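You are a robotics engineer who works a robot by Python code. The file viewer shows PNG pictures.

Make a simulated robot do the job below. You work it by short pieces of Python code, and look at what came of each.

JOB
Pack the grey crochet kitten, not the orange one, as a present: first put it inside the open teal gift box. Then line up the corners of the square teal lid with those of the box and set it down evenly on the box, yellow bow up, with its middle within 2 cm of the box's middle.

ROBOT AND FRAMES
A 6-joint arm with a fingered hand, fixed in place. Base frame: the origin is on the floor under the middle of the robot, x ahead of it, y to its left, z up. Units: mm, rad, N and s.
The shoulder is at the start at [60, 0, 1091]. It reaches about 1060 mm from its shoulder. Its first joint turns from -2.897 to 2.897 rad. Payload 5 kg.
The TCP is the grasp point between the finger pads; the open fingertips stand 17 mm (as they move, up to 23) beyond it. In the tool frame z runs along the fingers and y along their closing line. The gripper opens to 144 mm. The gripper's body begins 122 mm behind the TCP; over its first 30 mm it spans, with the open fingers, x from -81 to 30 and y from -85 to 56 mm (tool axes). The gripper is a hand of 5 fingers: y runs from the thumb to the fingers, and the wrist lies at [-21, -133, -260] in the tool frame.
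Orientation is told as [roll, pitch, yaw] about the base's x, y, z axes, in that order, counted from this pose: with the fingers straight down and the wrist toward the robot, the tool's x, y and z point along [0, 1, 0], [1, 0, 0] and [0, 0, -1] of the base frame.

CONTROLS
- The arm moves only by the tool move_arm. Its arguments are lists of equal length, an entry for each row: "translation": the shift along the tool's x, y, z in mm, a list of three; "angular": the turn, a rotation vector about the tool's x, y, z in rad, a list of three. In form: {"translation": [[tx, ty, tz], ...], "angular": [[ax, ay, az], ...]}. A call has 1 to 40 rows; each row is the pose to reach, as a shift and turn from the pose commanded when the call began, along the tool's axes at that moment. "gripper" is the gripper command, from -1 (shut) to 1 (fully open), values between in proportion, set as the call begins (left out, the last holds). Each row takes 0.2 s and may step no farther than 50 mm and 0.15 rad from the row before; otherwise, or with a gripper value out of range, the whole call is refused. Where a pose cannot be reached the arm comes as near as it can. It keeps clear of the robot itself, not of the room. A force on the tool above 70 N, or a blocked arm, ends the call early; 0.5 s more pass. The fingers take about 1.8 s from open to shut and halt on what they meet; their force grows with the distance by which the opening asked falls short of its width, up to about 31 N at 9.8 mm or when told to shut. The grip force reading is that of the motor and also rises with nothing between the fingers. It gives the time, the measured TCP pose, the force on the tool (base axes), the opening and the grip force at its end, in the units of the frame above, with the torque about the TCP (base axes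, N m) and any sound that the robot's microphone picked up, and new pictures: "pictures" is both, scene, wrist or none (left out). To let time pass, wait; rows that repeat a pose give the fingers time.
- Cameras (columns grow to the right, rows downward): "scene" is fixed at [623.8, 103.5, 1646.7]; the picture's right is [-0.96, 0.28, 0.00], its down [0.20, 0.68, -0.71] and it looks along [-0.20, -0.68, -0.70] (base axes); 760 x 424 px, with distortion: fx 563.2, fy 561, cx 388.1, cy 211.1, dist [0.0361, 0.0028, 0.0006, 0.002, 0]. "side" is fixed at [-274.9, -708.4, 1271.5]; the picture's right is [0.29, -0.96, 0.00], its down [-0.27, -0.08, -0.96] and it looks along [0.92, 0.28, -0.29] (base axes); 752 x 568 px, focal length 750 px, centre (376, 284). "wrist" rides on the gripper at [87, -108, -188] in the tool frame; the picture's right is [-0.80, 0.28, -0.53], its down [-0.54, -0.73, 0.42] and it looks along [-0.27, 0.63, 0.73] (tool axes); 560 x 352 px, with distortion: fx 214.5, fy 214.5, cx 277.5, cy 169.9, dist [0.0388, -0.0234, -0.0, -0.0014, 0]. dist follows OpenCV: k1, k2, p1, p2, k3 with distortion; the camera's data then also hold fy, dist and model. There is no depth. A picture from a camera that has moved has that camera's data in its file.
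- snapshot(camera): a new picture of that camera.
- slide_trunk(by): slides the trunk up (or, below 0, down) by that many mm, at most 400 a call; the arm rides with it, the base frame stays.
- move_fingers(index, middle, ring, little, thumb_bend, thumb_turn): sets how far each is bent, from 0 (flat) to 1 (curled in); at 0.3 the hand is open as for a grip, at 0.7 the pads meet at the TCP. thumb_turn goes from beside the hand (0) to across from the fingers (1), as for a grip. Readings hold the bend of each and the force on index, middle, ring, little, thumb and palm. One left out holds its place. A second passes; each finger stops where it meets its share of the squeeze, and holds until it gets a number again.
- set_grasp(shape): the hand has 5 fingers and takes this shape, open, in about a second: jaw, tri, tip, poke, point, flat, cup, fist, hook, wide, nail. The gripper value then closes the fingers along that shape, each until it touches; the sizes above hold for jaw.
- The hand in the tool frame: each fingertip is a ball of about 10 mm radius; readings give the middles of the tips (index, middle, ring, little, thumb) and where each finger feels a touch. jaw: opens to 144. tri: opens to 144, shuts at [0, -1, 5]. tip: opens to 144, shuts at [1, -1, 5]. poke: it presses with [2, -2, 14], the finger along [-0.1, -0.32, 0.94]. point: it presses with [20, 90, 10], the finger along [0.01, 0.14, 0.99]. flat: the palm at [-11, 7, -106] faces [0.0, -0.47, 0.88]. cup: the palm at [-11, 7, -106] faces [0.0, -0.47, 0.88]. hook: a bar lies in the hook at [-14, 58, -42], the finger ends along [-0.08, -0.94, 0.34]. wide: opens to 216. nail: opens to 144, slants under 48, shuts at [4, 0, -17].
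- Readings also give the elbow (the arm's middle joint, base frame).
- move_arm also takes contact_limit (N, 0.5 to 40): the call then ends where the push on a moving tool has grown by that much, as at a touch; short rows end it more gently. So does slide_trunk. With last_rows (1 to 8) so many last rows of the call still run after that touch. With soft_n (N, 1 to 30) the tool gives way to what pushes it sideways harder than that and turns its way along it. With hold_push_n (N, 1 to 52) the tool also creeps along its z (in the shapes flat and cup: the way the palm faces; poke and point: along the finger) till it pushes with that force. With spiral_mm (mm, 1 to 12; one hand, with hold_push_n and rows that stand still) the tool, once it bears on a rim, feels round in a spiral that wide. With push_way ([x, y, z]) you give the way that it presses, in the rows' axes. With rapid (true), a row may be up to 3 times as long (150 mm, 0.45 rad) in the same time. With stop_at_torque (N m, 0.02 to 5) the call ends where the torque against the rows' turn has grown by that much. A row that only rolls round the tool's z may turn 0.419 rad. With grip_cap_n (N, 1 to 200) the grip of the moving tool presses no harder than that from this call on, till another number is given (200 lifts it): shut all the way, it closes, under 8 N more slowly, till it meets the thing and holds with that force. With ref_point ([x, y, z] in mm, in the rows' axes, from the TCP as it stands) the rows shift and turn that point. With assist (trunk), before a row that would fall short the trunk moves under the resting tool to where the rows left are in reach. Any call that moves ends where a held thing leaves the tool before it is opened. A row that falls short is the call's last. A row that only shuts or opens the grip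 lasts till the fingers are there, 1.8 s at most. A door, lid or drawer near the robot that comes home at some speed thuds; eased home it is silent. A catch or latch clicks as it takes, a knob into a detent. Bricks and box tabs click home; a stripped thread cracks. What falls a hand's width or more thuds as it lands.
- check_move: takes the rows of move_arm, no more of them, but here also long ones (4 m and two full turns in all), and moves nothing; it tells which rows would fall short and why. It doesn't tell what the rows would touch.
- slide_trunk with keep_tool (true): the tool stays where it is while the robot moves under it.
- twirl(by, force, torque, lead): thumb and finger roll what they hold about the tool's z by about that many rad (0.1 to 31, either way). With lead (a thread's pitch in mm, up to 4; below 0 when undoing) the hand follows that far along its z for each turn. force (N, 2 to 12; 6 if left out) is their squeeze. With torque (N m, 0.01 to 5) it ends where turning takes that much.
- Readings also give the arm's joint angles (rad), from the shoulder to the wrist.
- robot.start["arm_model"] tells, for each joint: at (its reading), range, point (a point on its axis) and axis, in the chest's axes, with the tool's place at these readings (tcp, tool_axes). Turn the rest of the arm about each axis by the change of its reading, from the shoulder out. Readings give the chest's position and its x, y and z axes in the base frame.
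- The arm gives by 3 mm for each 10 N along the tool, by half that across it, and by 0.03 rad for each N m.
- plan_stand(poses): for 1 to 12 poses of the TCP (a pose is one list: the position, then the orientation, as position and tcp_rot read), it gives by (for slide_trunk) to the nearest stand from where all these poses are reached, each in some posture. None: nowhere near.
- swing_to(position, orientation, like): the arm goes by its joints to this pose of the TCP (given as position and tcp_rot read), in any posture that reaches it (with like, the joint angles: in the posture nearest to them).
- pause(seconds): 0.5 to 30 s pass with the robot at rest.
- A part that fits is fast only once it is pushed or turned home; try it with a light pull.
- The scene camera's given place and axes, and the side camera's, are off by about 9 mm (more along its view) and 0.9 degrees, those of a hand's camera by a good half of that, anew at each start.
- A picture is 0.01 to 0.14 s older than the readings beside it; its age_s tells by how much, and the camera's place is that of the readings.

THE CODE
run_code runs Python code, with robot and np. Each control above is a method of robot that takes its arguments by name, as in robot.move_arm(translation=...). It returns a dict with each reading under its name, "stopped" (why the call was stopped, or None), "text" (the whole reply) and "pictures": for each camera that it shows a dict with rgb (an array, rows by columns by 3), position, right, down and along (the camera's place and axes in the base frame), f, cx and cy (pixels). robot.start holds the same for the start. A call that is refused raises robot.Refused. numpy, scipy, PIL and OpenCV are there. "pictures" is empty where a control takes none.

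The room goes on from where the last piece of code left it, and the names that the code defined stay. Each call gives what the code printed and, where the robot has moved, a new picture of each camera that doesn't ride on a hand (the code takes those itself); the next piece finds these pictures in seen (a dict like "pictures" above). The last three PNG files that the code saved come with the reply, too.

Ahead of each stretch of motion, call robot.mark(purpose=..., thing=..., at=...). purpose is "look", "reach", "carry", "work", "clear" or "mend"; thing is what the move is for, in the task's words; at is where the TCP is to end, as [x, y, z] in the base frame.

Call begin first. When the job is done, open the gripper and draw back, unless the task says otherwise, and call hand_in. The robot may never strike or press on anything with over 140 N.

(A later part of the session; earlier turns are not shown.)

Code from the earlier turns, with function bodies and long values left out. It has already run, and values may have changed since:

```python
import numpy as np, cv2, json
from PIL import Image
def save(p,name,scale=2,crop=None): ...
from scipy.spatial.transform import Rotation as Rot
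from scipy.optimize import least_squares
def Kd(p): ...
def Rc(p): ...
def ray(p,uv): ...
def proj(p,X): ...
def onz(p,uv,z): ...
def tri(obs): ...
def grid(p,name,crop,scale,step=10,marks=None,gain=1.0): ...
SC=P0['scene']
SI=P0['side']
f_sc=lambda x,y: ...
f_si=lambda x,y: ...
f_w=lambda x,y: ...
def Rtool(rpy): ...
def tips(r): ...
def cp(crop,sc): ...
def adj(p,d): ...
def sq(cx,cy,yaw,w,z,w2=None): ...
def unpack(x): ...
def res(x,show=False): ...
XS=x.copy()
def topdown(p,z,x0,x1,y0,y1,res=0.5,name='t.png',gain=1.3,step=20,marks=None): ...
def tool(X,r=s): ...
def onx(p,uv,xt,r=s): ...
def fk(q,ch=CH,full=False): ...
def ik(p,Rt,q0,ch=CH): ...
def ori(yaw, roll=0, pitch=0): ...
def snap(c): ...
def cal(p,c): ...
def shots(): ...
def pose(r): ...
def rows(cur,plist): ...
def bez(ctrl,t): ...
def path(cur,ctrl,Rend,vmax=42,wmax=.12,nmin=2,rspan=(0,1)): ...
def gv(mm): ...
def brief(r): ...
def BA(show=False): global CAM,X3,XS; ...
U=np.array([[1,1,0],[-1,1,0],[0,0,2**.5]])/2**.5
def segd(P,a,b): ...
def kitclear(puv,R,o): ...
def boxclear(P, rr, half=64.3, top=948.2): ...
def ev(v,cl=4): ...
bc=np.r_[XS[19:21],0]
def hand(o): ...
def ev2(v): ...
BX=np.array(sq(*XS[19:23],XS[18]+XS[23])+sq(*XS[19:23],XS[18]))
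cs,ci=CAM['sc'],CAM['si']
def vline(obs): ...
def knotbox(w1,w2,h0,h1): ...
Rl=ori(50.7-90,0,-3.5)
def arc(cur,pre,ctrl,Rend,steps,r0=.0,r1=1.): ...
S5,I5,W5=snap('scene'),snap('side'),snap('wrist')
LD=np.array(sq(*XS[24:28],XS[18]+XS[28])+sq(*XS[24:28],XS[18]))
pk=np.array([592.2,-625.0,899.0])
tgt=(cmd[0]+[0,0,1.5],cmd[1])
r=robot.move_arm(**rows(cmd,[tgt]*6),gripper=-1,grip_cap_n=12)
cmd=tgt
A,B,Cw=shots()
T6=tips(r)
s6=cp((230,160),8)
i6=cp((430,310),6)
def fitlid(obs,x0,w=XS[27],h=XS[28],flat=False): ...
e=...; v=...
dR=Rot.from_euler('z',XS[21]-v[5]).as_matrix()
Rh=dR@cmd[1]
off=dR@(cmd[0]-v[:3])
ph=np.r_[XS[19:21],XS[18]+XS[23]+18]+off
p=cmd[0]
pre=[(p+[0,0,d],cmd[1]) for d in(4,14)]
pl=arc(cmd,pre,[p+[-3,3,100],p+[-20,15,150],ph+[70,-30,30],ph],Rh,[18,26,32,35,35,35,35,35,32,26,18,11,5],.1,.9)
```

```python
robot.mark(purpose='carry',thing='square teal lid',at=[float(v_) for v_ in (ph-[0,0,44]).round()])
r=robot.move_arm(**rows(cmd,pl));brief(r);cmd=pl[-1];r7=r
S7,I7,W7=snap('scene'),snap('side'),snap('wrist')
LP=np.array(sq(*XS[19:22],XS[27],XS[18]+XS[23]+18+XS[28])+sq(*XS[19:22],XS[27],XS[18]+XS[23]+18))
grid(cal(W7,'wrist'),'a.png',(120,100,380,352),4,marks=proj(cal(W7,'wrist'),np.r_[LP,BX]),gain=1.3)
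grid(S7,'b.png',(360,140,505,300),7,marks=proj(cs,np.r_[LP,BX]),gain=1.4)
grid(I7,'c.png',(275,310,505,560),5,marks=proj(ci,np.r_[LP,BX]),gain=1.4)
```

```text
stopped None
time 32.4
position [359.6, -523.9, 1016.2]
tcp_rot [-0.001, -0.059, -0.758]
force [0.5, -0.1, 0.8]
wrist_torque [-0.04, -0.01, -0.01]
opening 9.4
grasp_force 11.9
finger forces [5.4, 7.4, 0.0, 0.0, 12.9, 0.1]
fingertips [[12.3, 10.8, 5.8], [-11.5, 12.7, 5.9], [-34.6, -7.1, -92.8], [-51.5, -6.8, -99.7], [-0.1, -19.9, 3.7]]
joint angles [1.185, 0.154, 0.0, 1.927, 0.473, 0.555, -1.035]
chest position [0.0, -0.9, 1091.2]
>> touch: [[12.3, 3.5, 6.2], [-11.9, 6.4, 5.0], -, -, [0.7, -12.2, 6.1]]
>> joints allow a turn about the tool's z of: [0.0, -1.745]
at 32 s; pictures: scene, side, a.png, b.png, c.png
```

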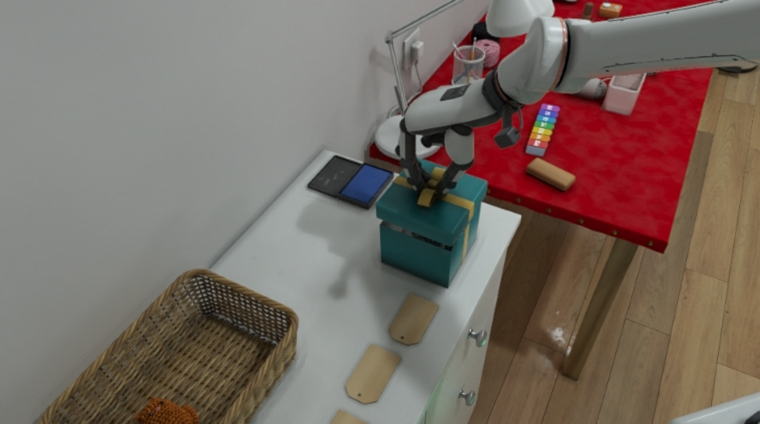

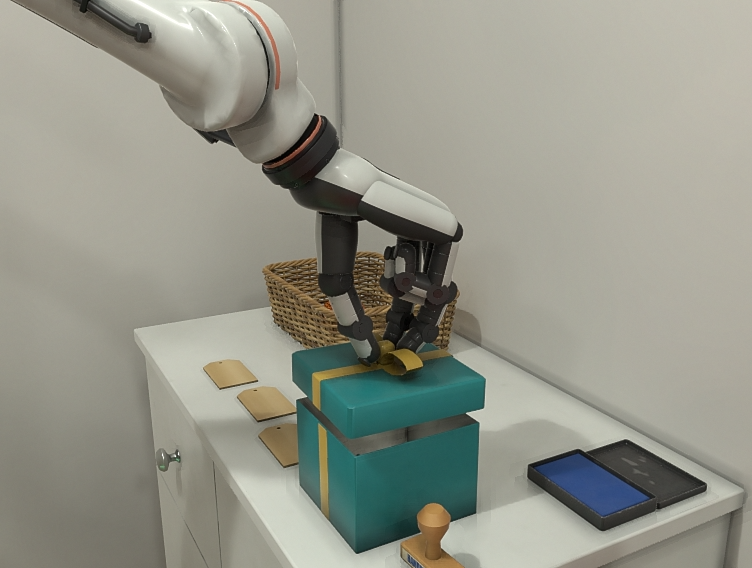

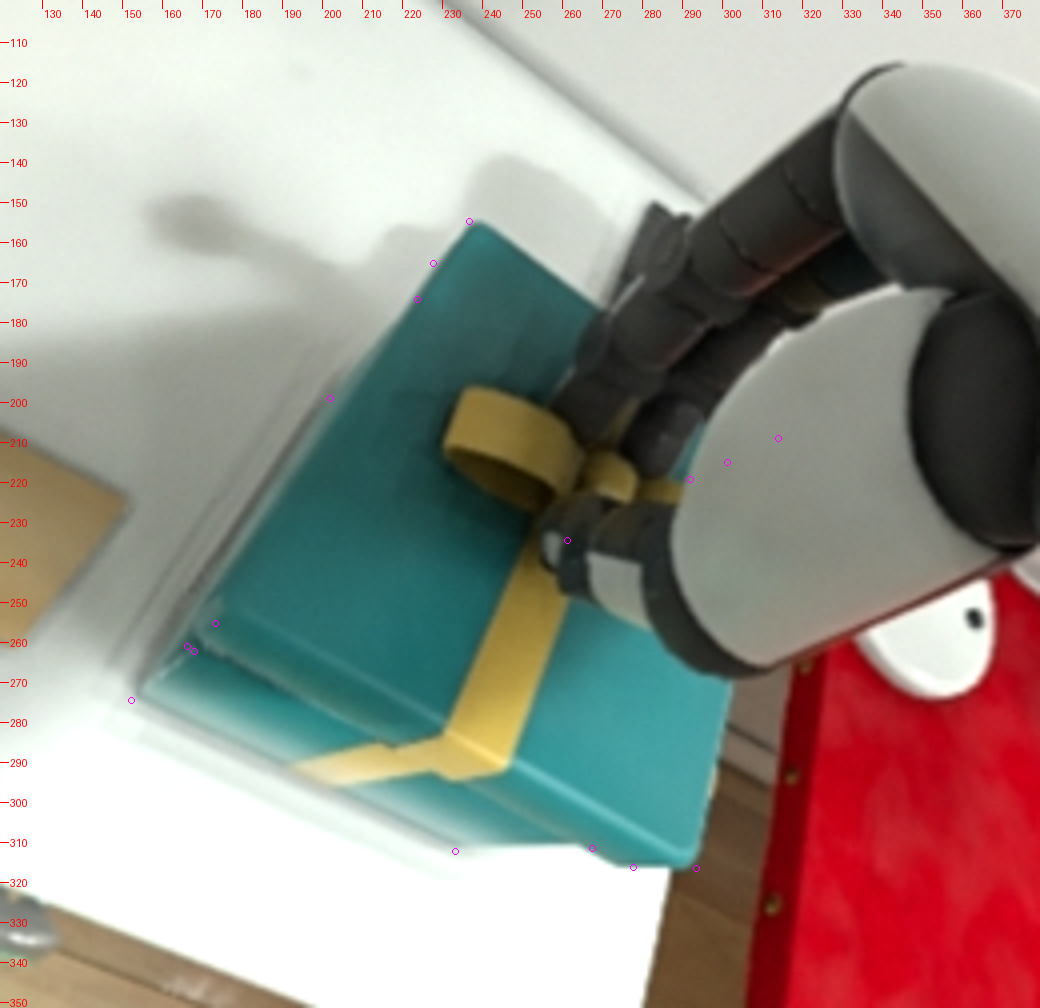

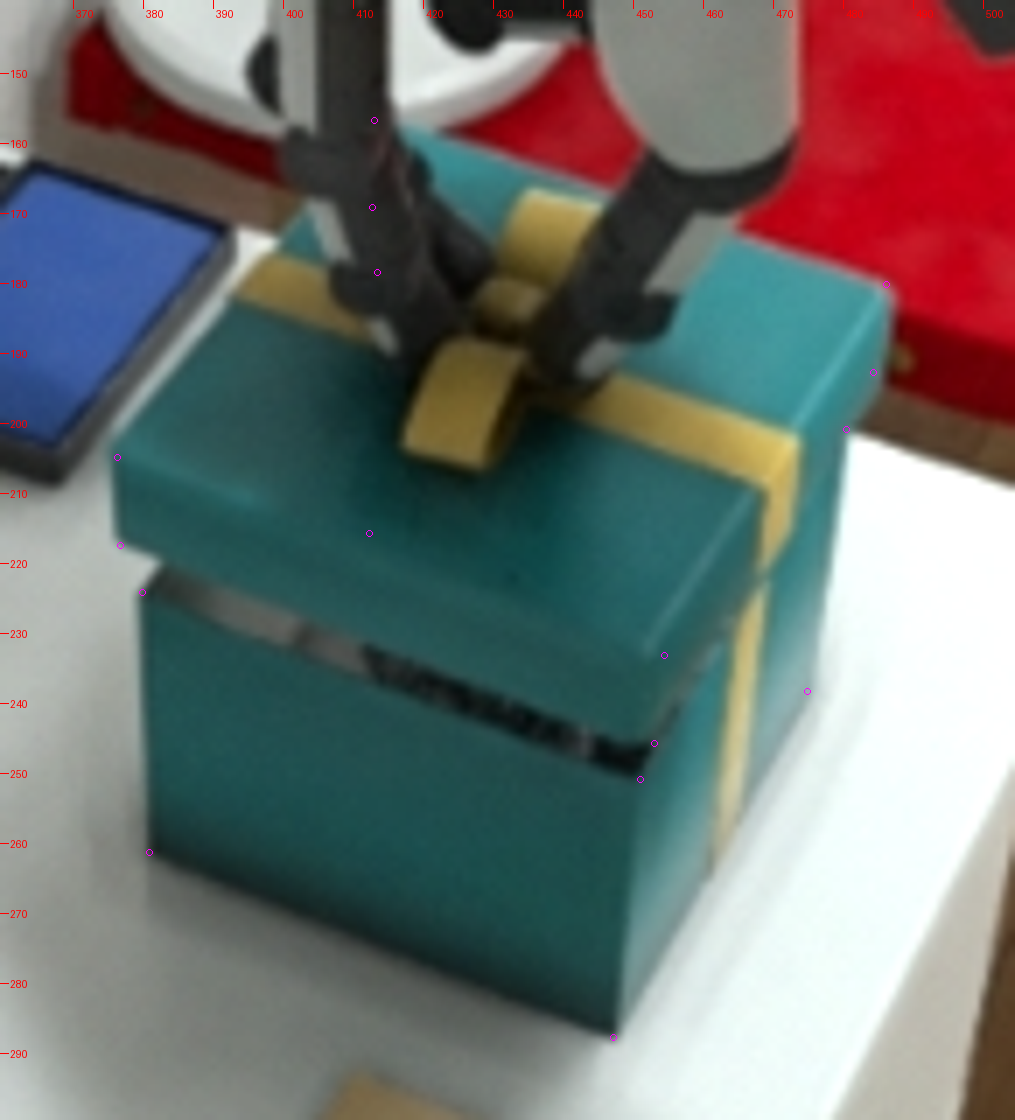

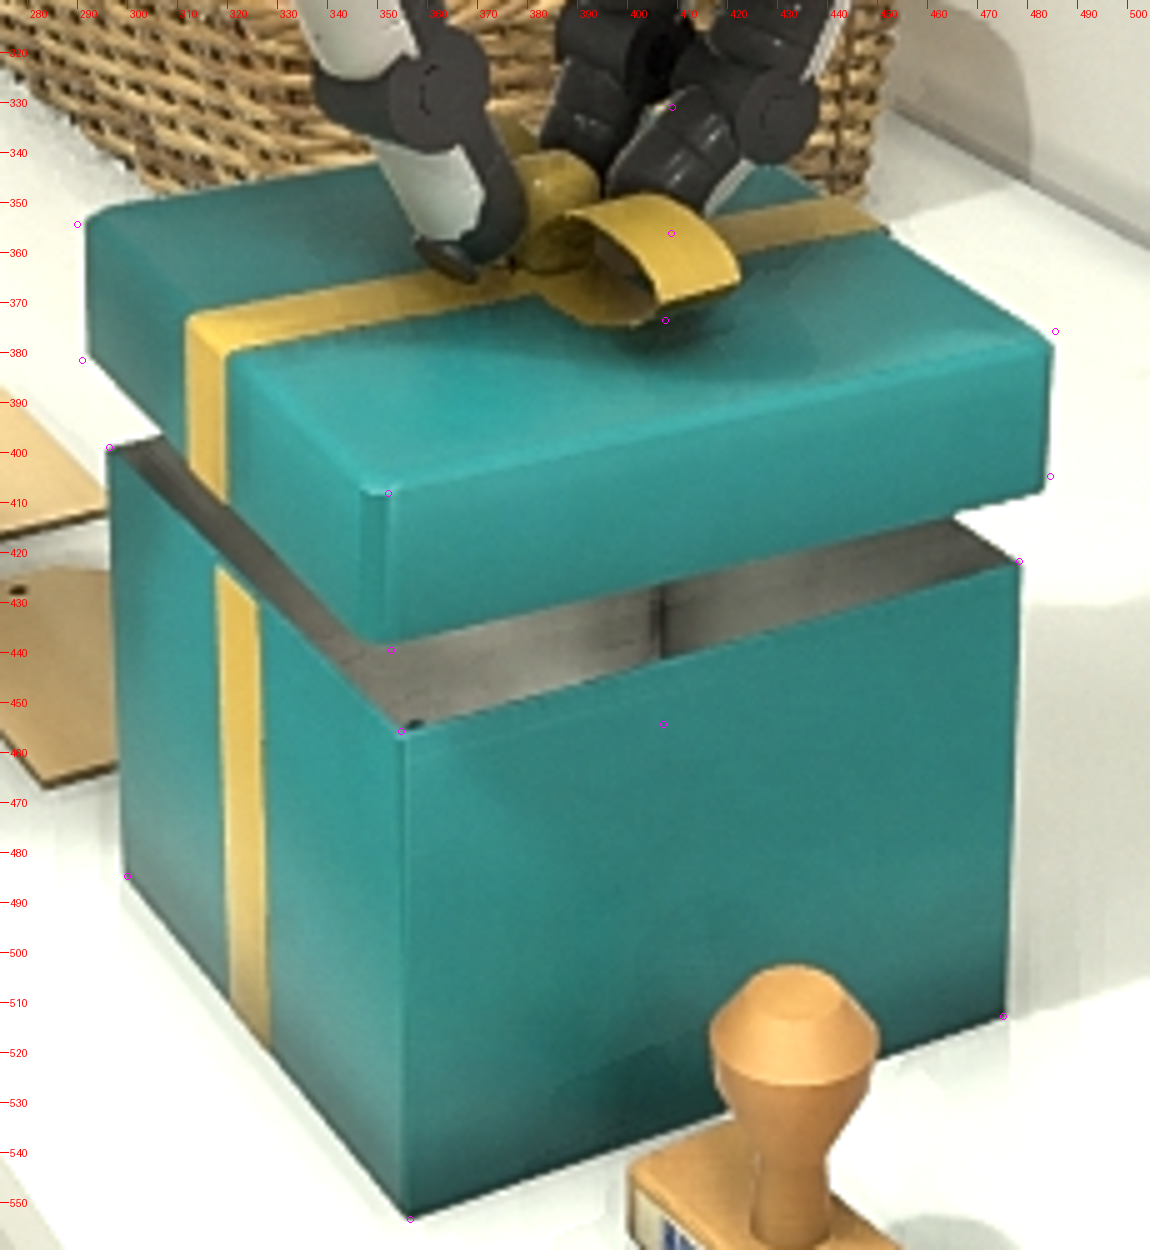

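```python
from scipy.ndimage import map_coordinates,gaussian_filter
def teal(p):
    a_=np.asarray(p['rgb']).astype(float);return (a_[...,1]+a_[...,2])/2-a_[...,0],a_.mean(2)
def edgepts(p,cam,P0_,P1_,t0,t1,n,rng=4.,mode='red'):
    img=np.asarray(p['rgb']).astype(float)
    out=[]
    for t in np.linspace(t0,t1,n):
        X=P0_*(1-t)+P1_*t;u=proj(cam,[X,X+(P1_-P0_)*.01]);d=u[1]-u[0];d/=np.linalg.norm(d);nn=np.array([-d[1],d[0]])
        ss=np.arange(-rng,rng+.01,.1)
        prof=np.mean([[map_coordinates(img[...,ch],[(u[0]+k_*d)[1]+ss*nn[1],(u[0]+k_*d)[0]+ss*nn[0]],order=1) for ch in range(3)] for k_ in(-1,0,1)],axis=0)
        g=np.linalg.norm(gaussian_filter(np.gradient(prof,axis=1),(0,4)),axis=0);i=g.argmax()
        if 6<i<len(ss)-7 and g[i]>.5:
            w_=np.clip(g-.5*g[i],0,None)*(np.abs(ss-ss[i])<1.6);out.append(u[0]+nn*(w_@ss/w_.sum()))
    return out
def body(v,w,h,rho,rt):
    R=Rot.from_euler('xyz',v[3:6]).as_matrix();return R,np.array(v[:3])
SG=[(-1,1),(1,1),(1,-1),(-1,-1)]
def edge(v,w,h,rho,kind,i,j=None):
    R=Rot.from_euler('xyz',v[3:6]).as_matrix();c0=np.array(v[:3])
    if kind=='bot': P_=[np.r_[np.array(SG[k_])*w/2,0] for k_ in(i,j)];rr=0
    if kind=='top': P_=[np.r_[np.array(SG[k_])*(w/2-rho),h-rho] for k_ in(i,j)];rr=rho
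    if kind=='ver': P_=[np.r_[np.array(SG[i])*(w/2-rho),z] for z in(0,h-rho)];rr=rho
    return R@P_[0]+c0,R@P_[1]+c0,rr,c0+R@[0,0,h/2]
def edist(cam,uv,E):
    P0_,P1_,rr,cen=E;o,d=ray(cam,uv);n=np.cross(d,P1_-P0_);n/=np.linalg.norm(n)
    if n@((P0_+P1_)/2-cen)<0:n=-n
    return n@(o-P0_)-rr
def sil(cam,E):
    P0_,P1_,rr,cen=E;n=np.cross((P0_+P1_)/2-cam['position'],P1_-P0_);n/=np.linalg.norm(n)
    if n@((P0_+P1_)/2-cen)<0:n=-n
    return P0_+n*rr,P1_+n*rr
def collect(spec,v,w,h,rho,rng=3.5):
    D=[]
    for p,cam,e,t0,t1,n in spec:
        a_,b_=sil(cam,edge(v,w,h,rho,*e))
        D+=[(cam,e,uv) for uv in edgepts(p,cam,a_,b_,t0,t1,n,rng)]
    return D
# box from the pictures with the lid away from it
specB=[(I5,ci,('ver',1),.1,.9,14),(I5,ci,('ver',3),.3,.9,12),(I5,ci,('top',0,1),.05,.35,6),(I5,ci,('top',0,1),.65,.95,6),(I5,ci,('top',0,3),.05,.95,16),(I5,ci,('bot',0,3),.03,.3,6),(I5,ci,('bot',0,3),.8,.97,4),(I5,ci,('bot',0,1),.05,.35,6),(I5,ci,('bot',0,1),.65,.95,6),
       (S5,cs,('ver',2),.1,.9,10),(S5,cs,('ver',0),.15,.9,8),(S5,cs,('top',1,2),.05,.2,4),(S5,cs,('top',1,2),.6,.95,8),(S5,cs,('bot',1,2),.05,.95,14),(S5,cs,('top',0,1),.6,.95,6),(S5,cs,('bot',0,1),.6,.95,6)]
vb=np.r_[XS[19:21],XS[18],0,0,XS[21]];wb_,hb=XS[22],XS[23]
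DB=collect(specB,vb,wb_,hb,0.01)
f=lambda y:np.array([edist(cam,uv,edge(np.r_[y[:3],0,0,y[3]],y[4],y[5],0.01,*e)) for cam,e,uv in DB])
ob=least_squares(f,np.r_[vb[:3],vb[5],wb_,hb],loss='soft_l1',f_scale=.4,x_scale='jac');yb=ob.x;print('box',yb,np.degrees(yb[3]),len(DB),ob.fun.std())
specL7=[(I7,ci,('ver',1),.1,.9,6),(I7,ci,('ver',3),.1,.9,6),(I7,ci,('bot',0,3),.06,.94,18),(I7,ci,('bot',0,1),.06,.35,6),(I7,ci,('bot',0,1),.65,.94,6),(I7,ci,('top',3,2),.03,.35,7),(I7,ci,('top',1,2),.03,.4,7),
        (S7,cs,('ver',2),.1,.9,4),(S7,cs,('ver',0),.1,.9,4),(S7,cs,('bot',1,2),.06,.94,16),(S7,cs,('top',2,3),.03,.38,8),(S7,cs,('top',0,3),.03,.28,6),(S7,cs,('top',0,3),.62,.92,6)]
specL0=[(SI,ci,('ver',1),.6,.9,2),(SI,ci,('ver',3),.1,.9,6),(SI,ci,('bot',0,3),.06,.94,14),(SI,ci,('bot',0,1),.06,.4,6),(SI,ci,('top',3,2),.03,.35,7),(SI,ci,('top',3,2),.65,.95,7),(SI,ci,('top',1,2),.03,.5,7),
        (SC,cs,('ver',2),.1,.9,4),(SC,cs,('ver',0),.1,.9,4),(SC,cs,('bot',1,2),.06,.94,16),(SC,cs,('bot',0,1),.06,.38,6),(SC,cs,('bot',0,1),.62,.94,6),(SC,cs,('top',2,3),.03,.38,8),(SC,cs,('top',2,3),.62,.97,8),(SC,cs,('top',0,3),.03,.97,14)]
y=np.r_[XS[24:26],XS[18],XS[26], XS[19:21],XS[18]+XS[23]+18,0,0,XS[21]-.02, 136,29.5,4]
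for it in range(3):
    v0=np.r_[y[:3],0,0,y[3]];D0=collect(specL0,v0,*y[10:],rng=3.5);D7=collect(specL7,y[4:10],*y[10:],rng=4.5 if it==0 else 3)
    f=lambda y:np.array([edist(cam,uv,edge(np.r_[y[:3],0,0,y[3]],*y[10:],*e)) for cam,e,uv in D0]+[edist(cam,uv,edge(y[4:10],*y[10:],*e)) for cam,e,uv in D7])
    ol=least_squares(f,y,loss='soft_l1',f_scale=.4,x_scale='jac');y=ol.x
    print('lid0',y[:3],np.degrees(y[3]),'lid',y[4:7],np.degrees(y[7:10]),'whr',y[10:],len(D0),len(D7),ol.fun.std())
grid(S7,'b.png',(360,140,505,300),7,marks=[uv for cam,e,uv in D7+DB if cam is cs],gain=1.4)
grid(I7,'c.png',(275,310,505,560),5,marks=[uv for cam,e,uv in D7+DB if cam is ci],gain=1.4)
```

```text
box [ 356.365 -521.224  850.807    0.786  129.453   97.355] 45.060882805971524 130 0.5891124692387776
lid0 [ 594.055 -624.704  851.412] 50.35115363440324 lid [ 355.705 -521.962  966.3  ] [ 0.868  0.311 42.769] whr [139.48   31.222   6.821] 115 99 0.7472586725313267
lid0 [ 594.054 -624.664  851.261] 50.363050403228385 lid [ 355.593 -521.935  966.258] [ 0.882  0.409 42.674] whr [139.278  31.316   6.43 ] 115 99 0.49844764394076
lid0 [ 594.052 -624.664  851.262] 50.36087512146945 lid [ 355.583 -521.955  966.244] [ 0.878  0.418 42.674] whr [139.277  31.312   6.43 ] 115 99 0.494096227993385
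at 32 s; pictures: b.png, c.png
```

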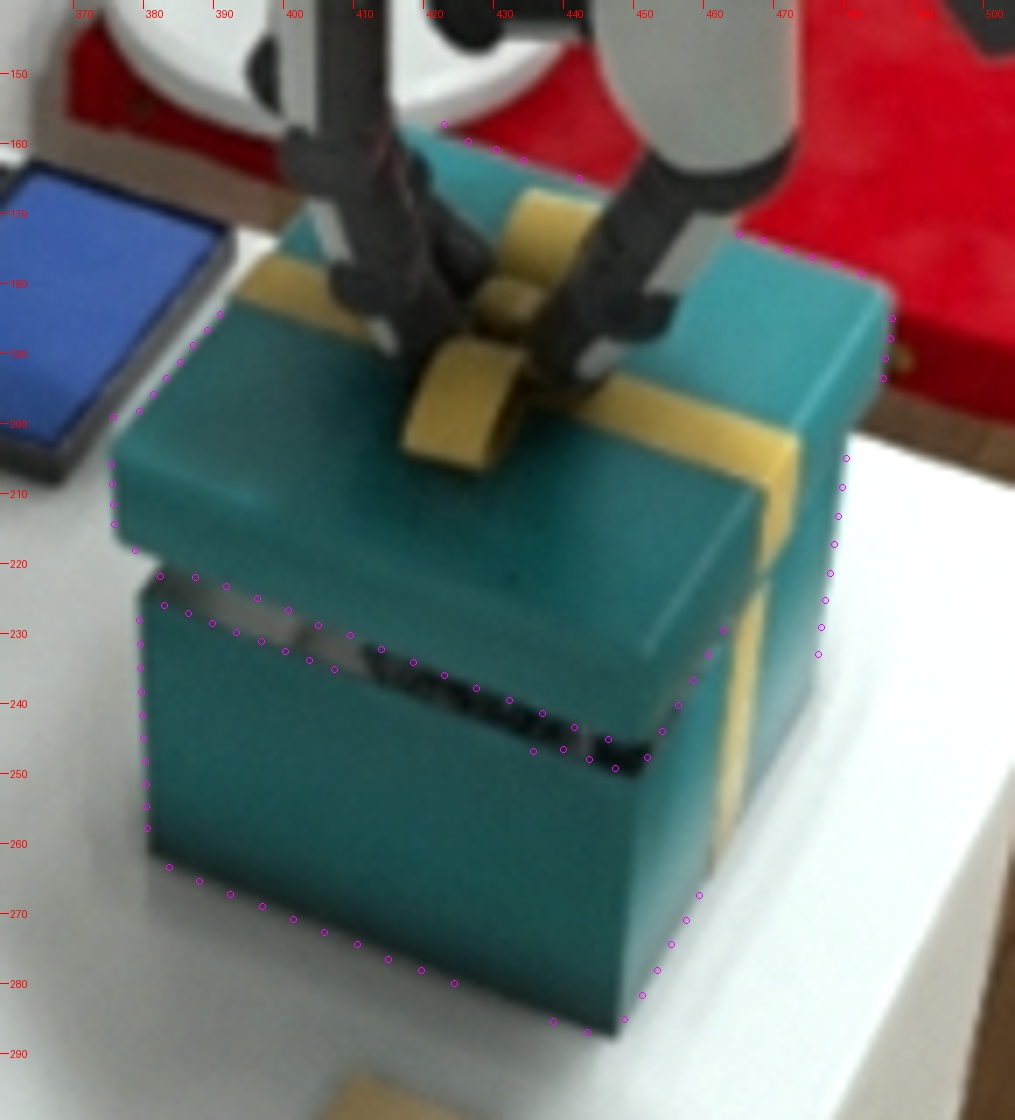

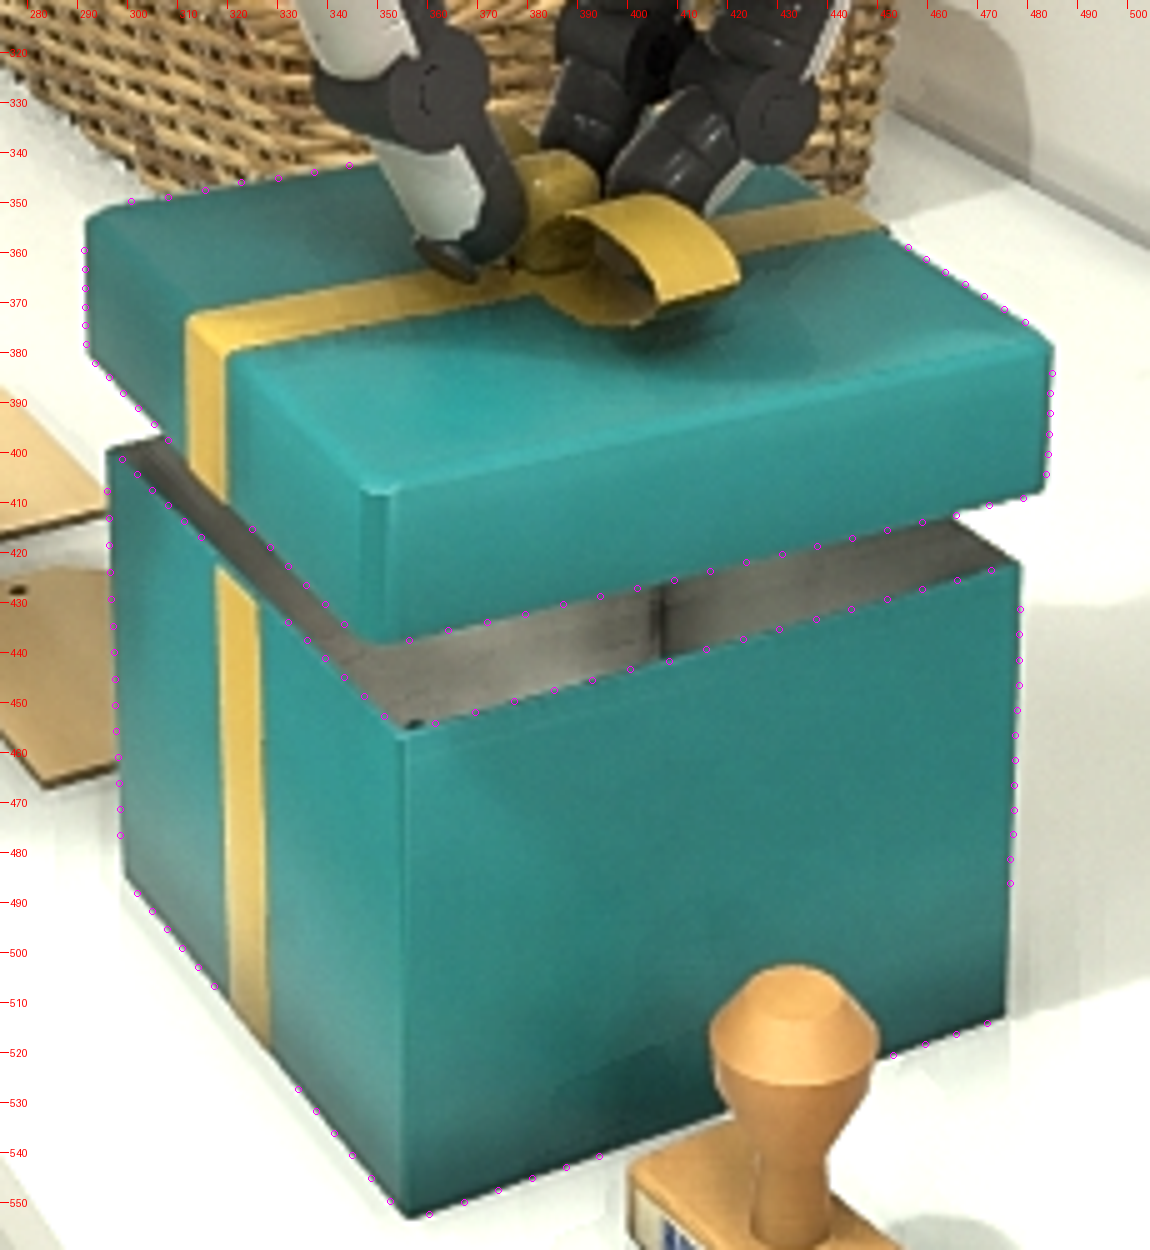

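```python
def correct(cmd,vl,zbot):
    Rl_=Rot.from_euler('xyz',vl[3:6]).as_matrix();Rd=Rot.from_euler('z',yb[3]).as_matrix()
    dR=Rd@Rl_.T;return (np.r_[yb[:2],zbot]+dR@(cmd[0]-vl[:3]),dR@cmd[1])
rim=yb[2]+yb[5]
tg=correct(cmd,y[4:10],rim+5);print(tg[0],rim)
pl=path(cmd,[tg[0]],tg[1],vmax=6,nmin=3)
r=robot.move_arm(**rows(cmd,pl));brief(r);cmd=pl[-1]
def measure(vl,spec=specL7):
    Sx,Ix=snap('scene'),snap('side')
    sp=[((Ix if cam is ci else Sx),cam,*rest) for p_,cam,*rest in spec]
    for it in range(3):
        D=collect(sp,vl,*y[10:],rng=3 if it==0 else 2.2)
        o=least_squares(lambda v:np.array([edist(cam,uv,edge(v,*y[10:],*e)) for cam,e,uv in D]),vl,loss='soft_l1',f_scale=.4,x_scale='jac');vl=o.x
    print('lid',vl[:3],np.degrees(vl[3:]),len(D),o.fun.std())
    grid(Sx,'b.png',(360,140,505,300),7,marks=[uv for cam,e,uv in D if cam is cs],gain=1.4)
    grid(Ix,'c.png',(275,310,505,560),5,marks=[uv for cam,e,uv in D if cam is ci],gain=1.4)
    return vl
vl=measure(np.r_[yb[:2],rim+5,0,0,yb[3]])
```

```text
[ 358.65  -523.138 1002.418] 948.1624385831955
stopped None
time 33.2
position [359.4, -523.3, 1002.8]
tcp_rot [0.006, -0.078, -0.722]
force [-0.9, 0.0, -0.9]
wrist_torque [-0.03, 0.01, -0.01]
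opening 9.4
grasp_force 12.3
finger forces [5.4, 7.3, 0.0, 0.1, 12.9, 0.0]
fingertips [[12.3, 10.8, 5.8], [-11.5, 12.7, 5.9], [-34.6, -7.1, -92.8], [-51.5, -6.8, -99.7], [-0.1, -19.9, 3.7]]
joint angles [1.203, 0.171, 0.0, 1.946, 0.604, 0.55, -1.196]
chest position [0.0, -0.9, 1091.1]
>> touch: [[12.0, 4.2, 6.5], [-12.3, 6.4, 4.8], -, -, [0.8, -11.9, 4.9]]
>> joints allow a turn about the tool's z of: [0.175, -1.745]
lid [ 356.365 -521.9    953.569] [-0.238 -0.886 45.202] 93 0.6066520344246691
at 33 s; pictures: scene, side, b.png, c.png
```

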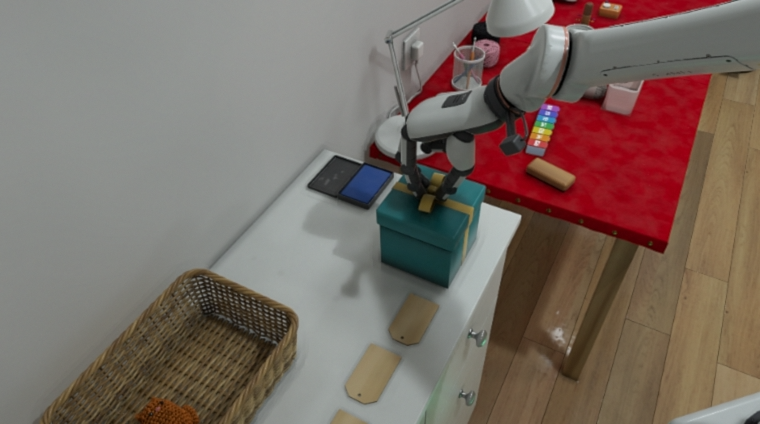

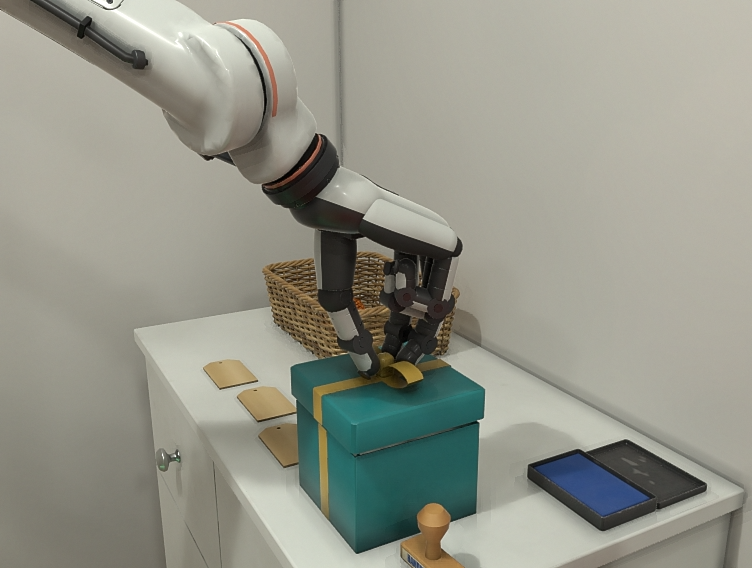

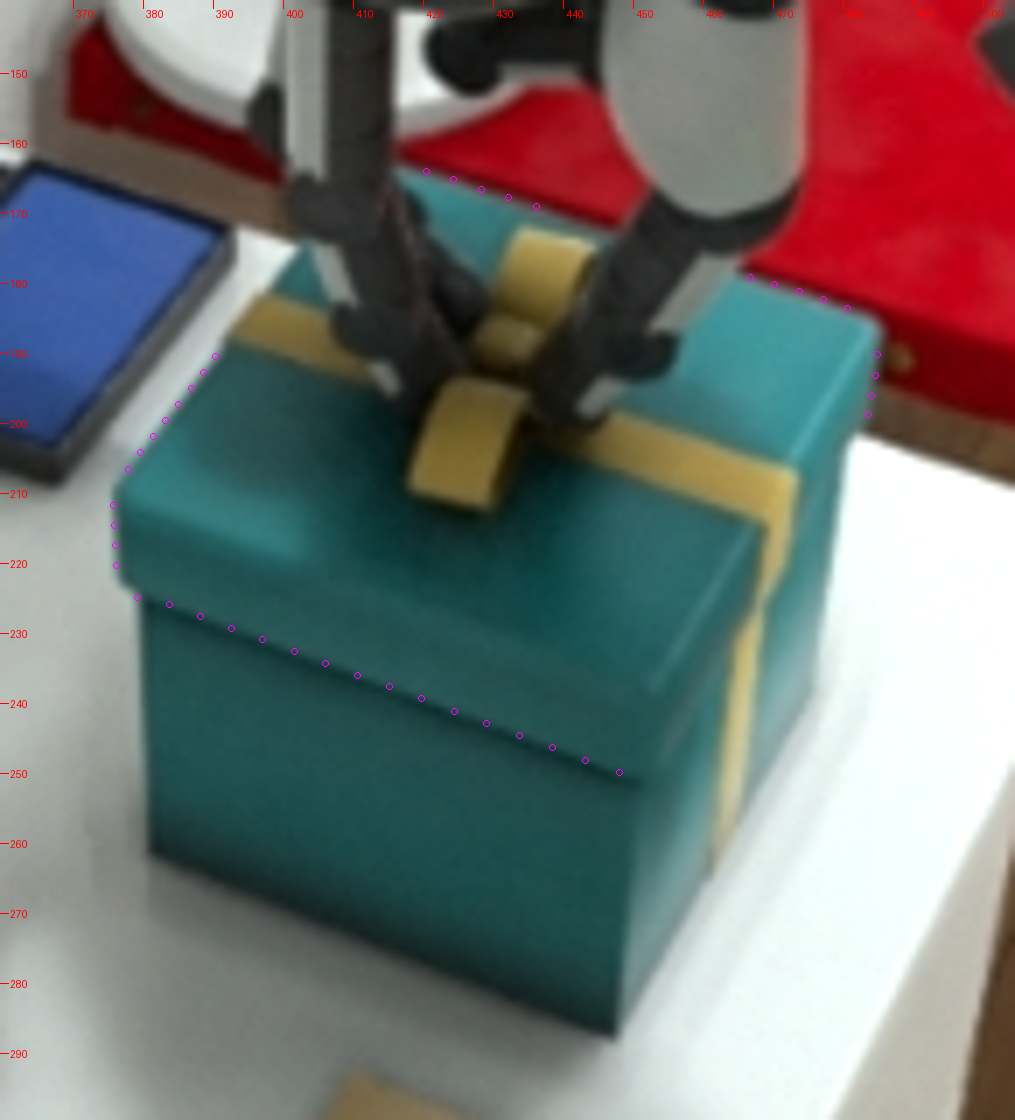

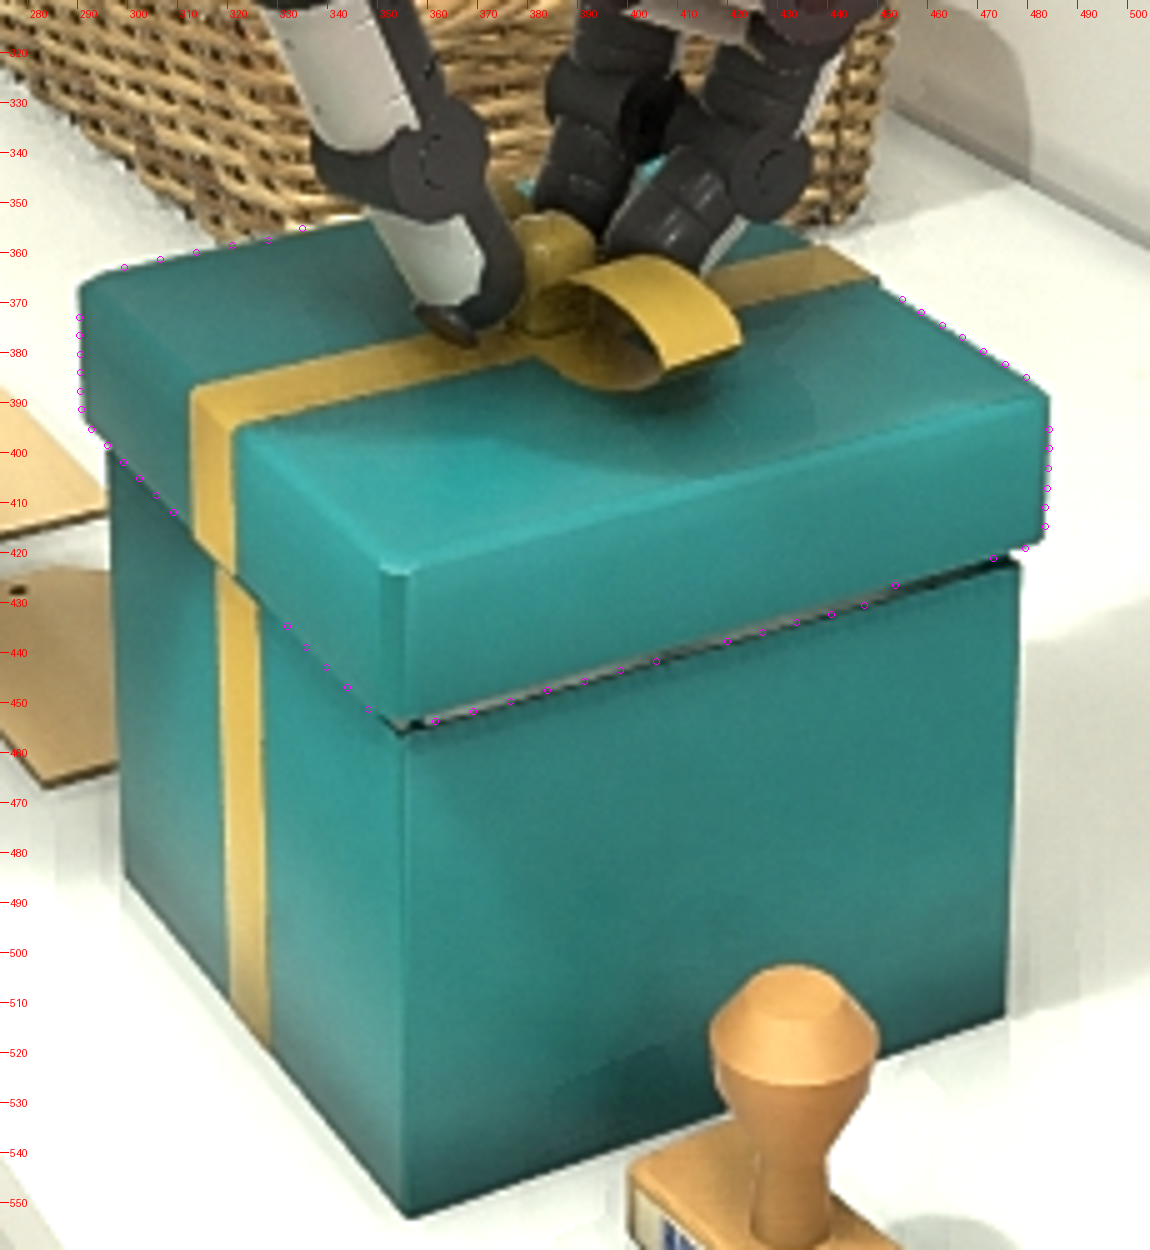

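```python
vv=vl.copy();vv[3:5]*=.5
tg=correct(cmd,vv,vl[2]-3)
pl=[tg]+[(tg[0]-[0,0,d],tg[1]) for d in np.arange(4,37,4)]
r=robot.move_arm(**rows(cmd,pl),contact_limit=3);brief(r);cmd=pl[-1] if not r['stopped'] else pose(r)
print('went down',1002.8-r['position'][2])
vl2=measure(np.r_[yb[:2],vl[2]-(1002.8-r['position'][2]),0,0,yb[3]])
```

```text
stopped stopped in row 10: the force on the tool changed by as much as was asked; the commanded pose now lies on the row's line, as far along as the tool got
time 35.8
position [360.2, -521.7, 972.4]
tcp_rot [-0.004, -0.071, -0.721]
force [0.7, -0.3, 0.8]
wrist_torque [0.08, 0.01, 0.01]
opening 9.3
grasp_force 12.0
finger forces [5.0, 7.5, 0.1, 0.0, 12.4, 0.0]
fingertips [[13.5, 10.9, 6.4], [-12.5, 13.6, 5.8], [-34.6, -7.1, -92.8], [-51.5, -6.8, -99.7], [0.2, -20.1, 4.0]]
joint angles [1.196, 0.211, 0.0, 1.981, 0.707, 0.48, -1.276]
chest position [0.0, -0.9, 1091.1]
>> touch: [[11.6, 3.6, 5.6], [-13.1, 4.5, 4.8], -, -, [-0.4, -12.3, 4.2]]
>> joints allow a turn about the tool's z of: [0.175, -1.745]
>> stopped in row 10: the force on the tool changed by as much as was asked; the commanded pose now lies on the row's line, as far along as the tool got
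went down 30.399999999999977
lid [ 355.841 -520.206  921.617] [ 0.166  0.434 43.994] 98 0.31489026173441126
at 36 s; pictures: scene, side, b.png, c.png
```

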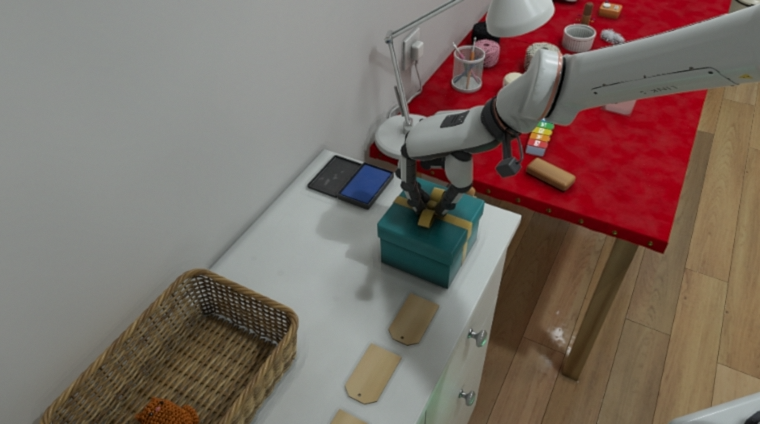

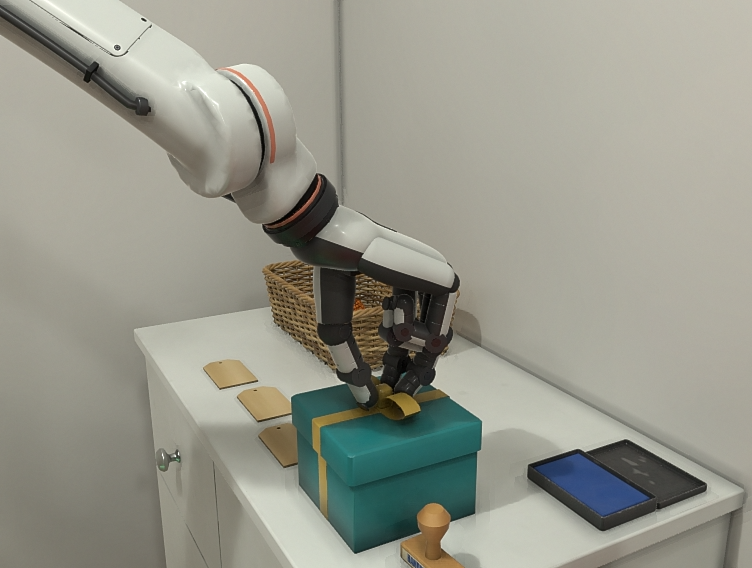

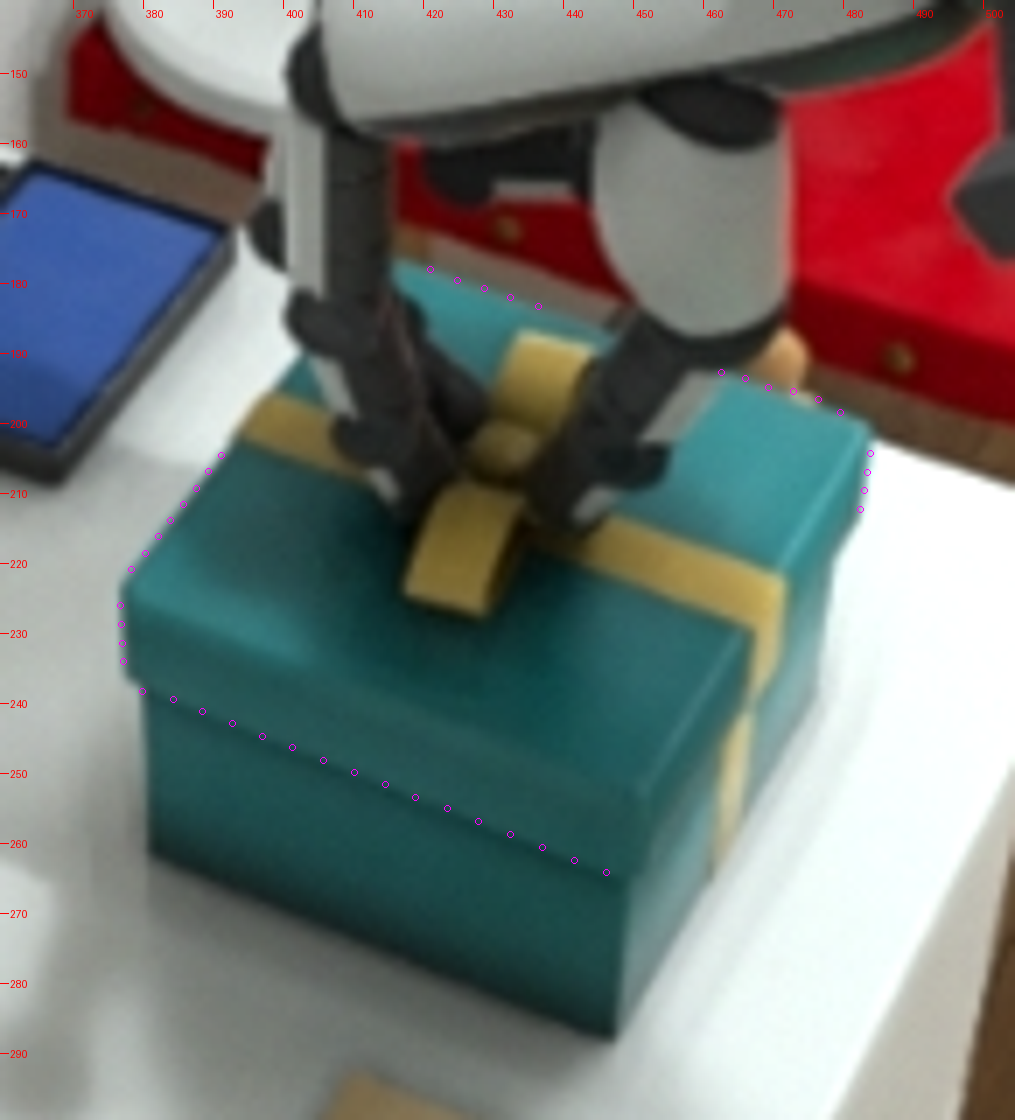

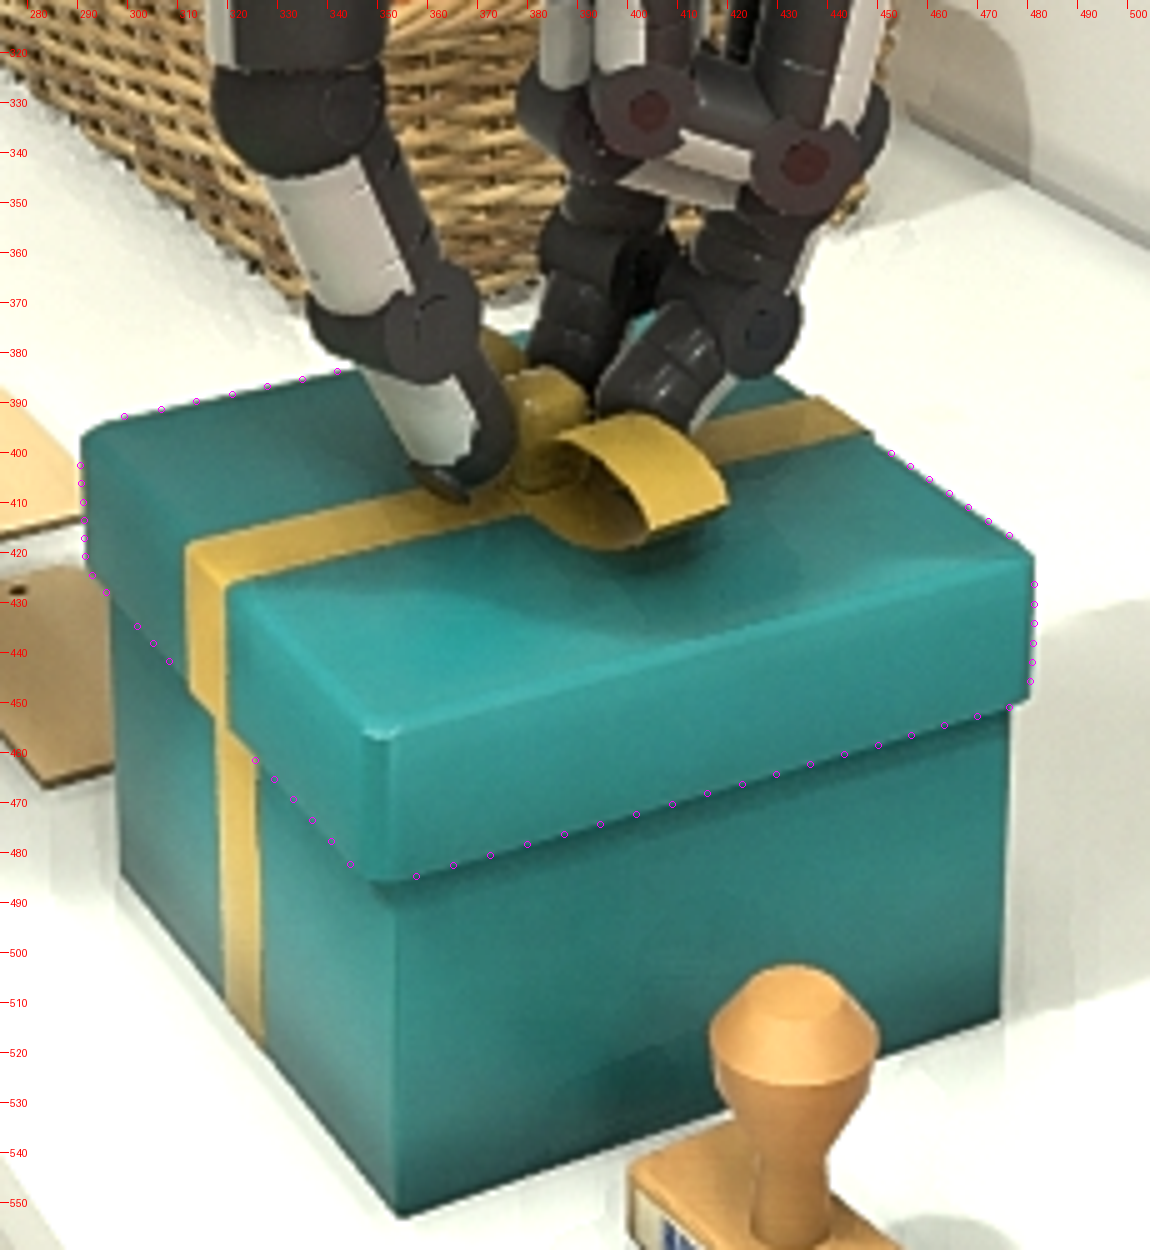

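```python
pe=np.array([270.,-460.,1130.])
robot.mark(purpose='clear',thing='square teal lid',at=[float(v_) for v_ in pe])
r=robot.move_arm(translation=[[0,0,0]],angular=[[0,0,0]],gripper=gv(38));print(r['opening'],r['finger forces'],r['force'],r['stopped'])
assert r['opening']>30 and max(r['finger forces'])<3
p=cmd[0];pre=[(p+[0,0,d],cmd[1]) for d in(9,28)]
pl=arc(cmd,pre,[p+[0,0,100],pe],cmd[1],[28,34,36,36,28,16,6])
ck=robot.check_move(**rows(cmd,pl));print(ck['text'].split('\n')[0])
r=robot.move_arm(**rows(cmd,pl),gripper=1);brief(r);cmd=pl[-1]
vl3=measure(vl2)
Sx,Ix=snap('scene'),snap('side')
specB2=[(Ix,ci,('ver',1),.1,.6,10),(Ix,ci,('ver',3),.1,.6,10),(Ix,ci,('bot',0,3),.03,.3,6),(Ix,ci,('bot',0,3),.8,.97,4),(Ix,ci,('bot',0,1),.05,.35,6),(Ix,ci,('bot',0,1),.65,.95,6),(Sx,cs,('ver',2),.1,.55,8),(Sx,cs,('ver',0),.15,.5,6),(Sx,cs,('bot',1,2),.05,.95,14),(Sx,cs,('bot',0,1),.6,.95,6)]
D=collect(specB2,np.r_[yb[:3],0,0,yb[3]],yb[4],yb[5],.01)
o=least_squares(lambda z:np.array([edist(cam,uv,edge(np.r_[z[:2],yb[2],0,0,z[2]],yb[4],yb[5],.01,*e)) for cam,e,uv in D]),yb[[0,1,3]],loss='soft_l1',f_scale=.4)
print('box now',o.x[:2],np.degrees(o.x[2]),'lid offset',np.linalg.norm(o.x[:2]-vl3[:2]))
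d=np.abs(np.asarray(Sx['rgb']).astype(float)-np.asarray(SC['rgb']).astype(float)).mean(2)
Image.fromarray(np.clip(d*4,0,255).astype(np.uint8)).resize((1520,848)).save('a.png')
```

```text
35.6 [0.0, 0.1, 0.1, 0.0, 0.0, 0.0] [0.6, 0.2, 0.3] None
len 178.14851455154334 184.0
every row is in reach
stopped None
time 39.7
position [267.4, -459.2, 1127.8]
tcp_rot [-0.004, -0.075, -0.721]
force [-0.3, -0.1, -0.1]
wrist_torque [0.01, 0.0, 0.0]
opening 135.4
grasp_force 0.0
finger forces [0.1, 0.0, 0.0, 0.0, 0.0, 0.0]
fingertips [[14.1, 82.1, 4.0], [-11.8, 81.4, 6.2], [-35.0, -9.8, -79.1], [-51.4, -11.3, -86.9], [0.1, -82.8, 2.6]]
joint angles [1.36, -0.18, 0.0, 2.011, 0.344, 0.913, -1.189]
chest position [-0.3, -0.5, 1091.2]
>> joints allow a turn about the tool's z of: [0.349, -1.571]
lid [ 355.859 -520.231  921.764] [ 0.116  0.38  43.98 ] 98 0.3280152207841365
box now [ 356.333 -520.077] 44.65610083421115 lid offset 0.4981576942927218
at 42 s; pictures: scene, side, b.png, c.png, a.png
```

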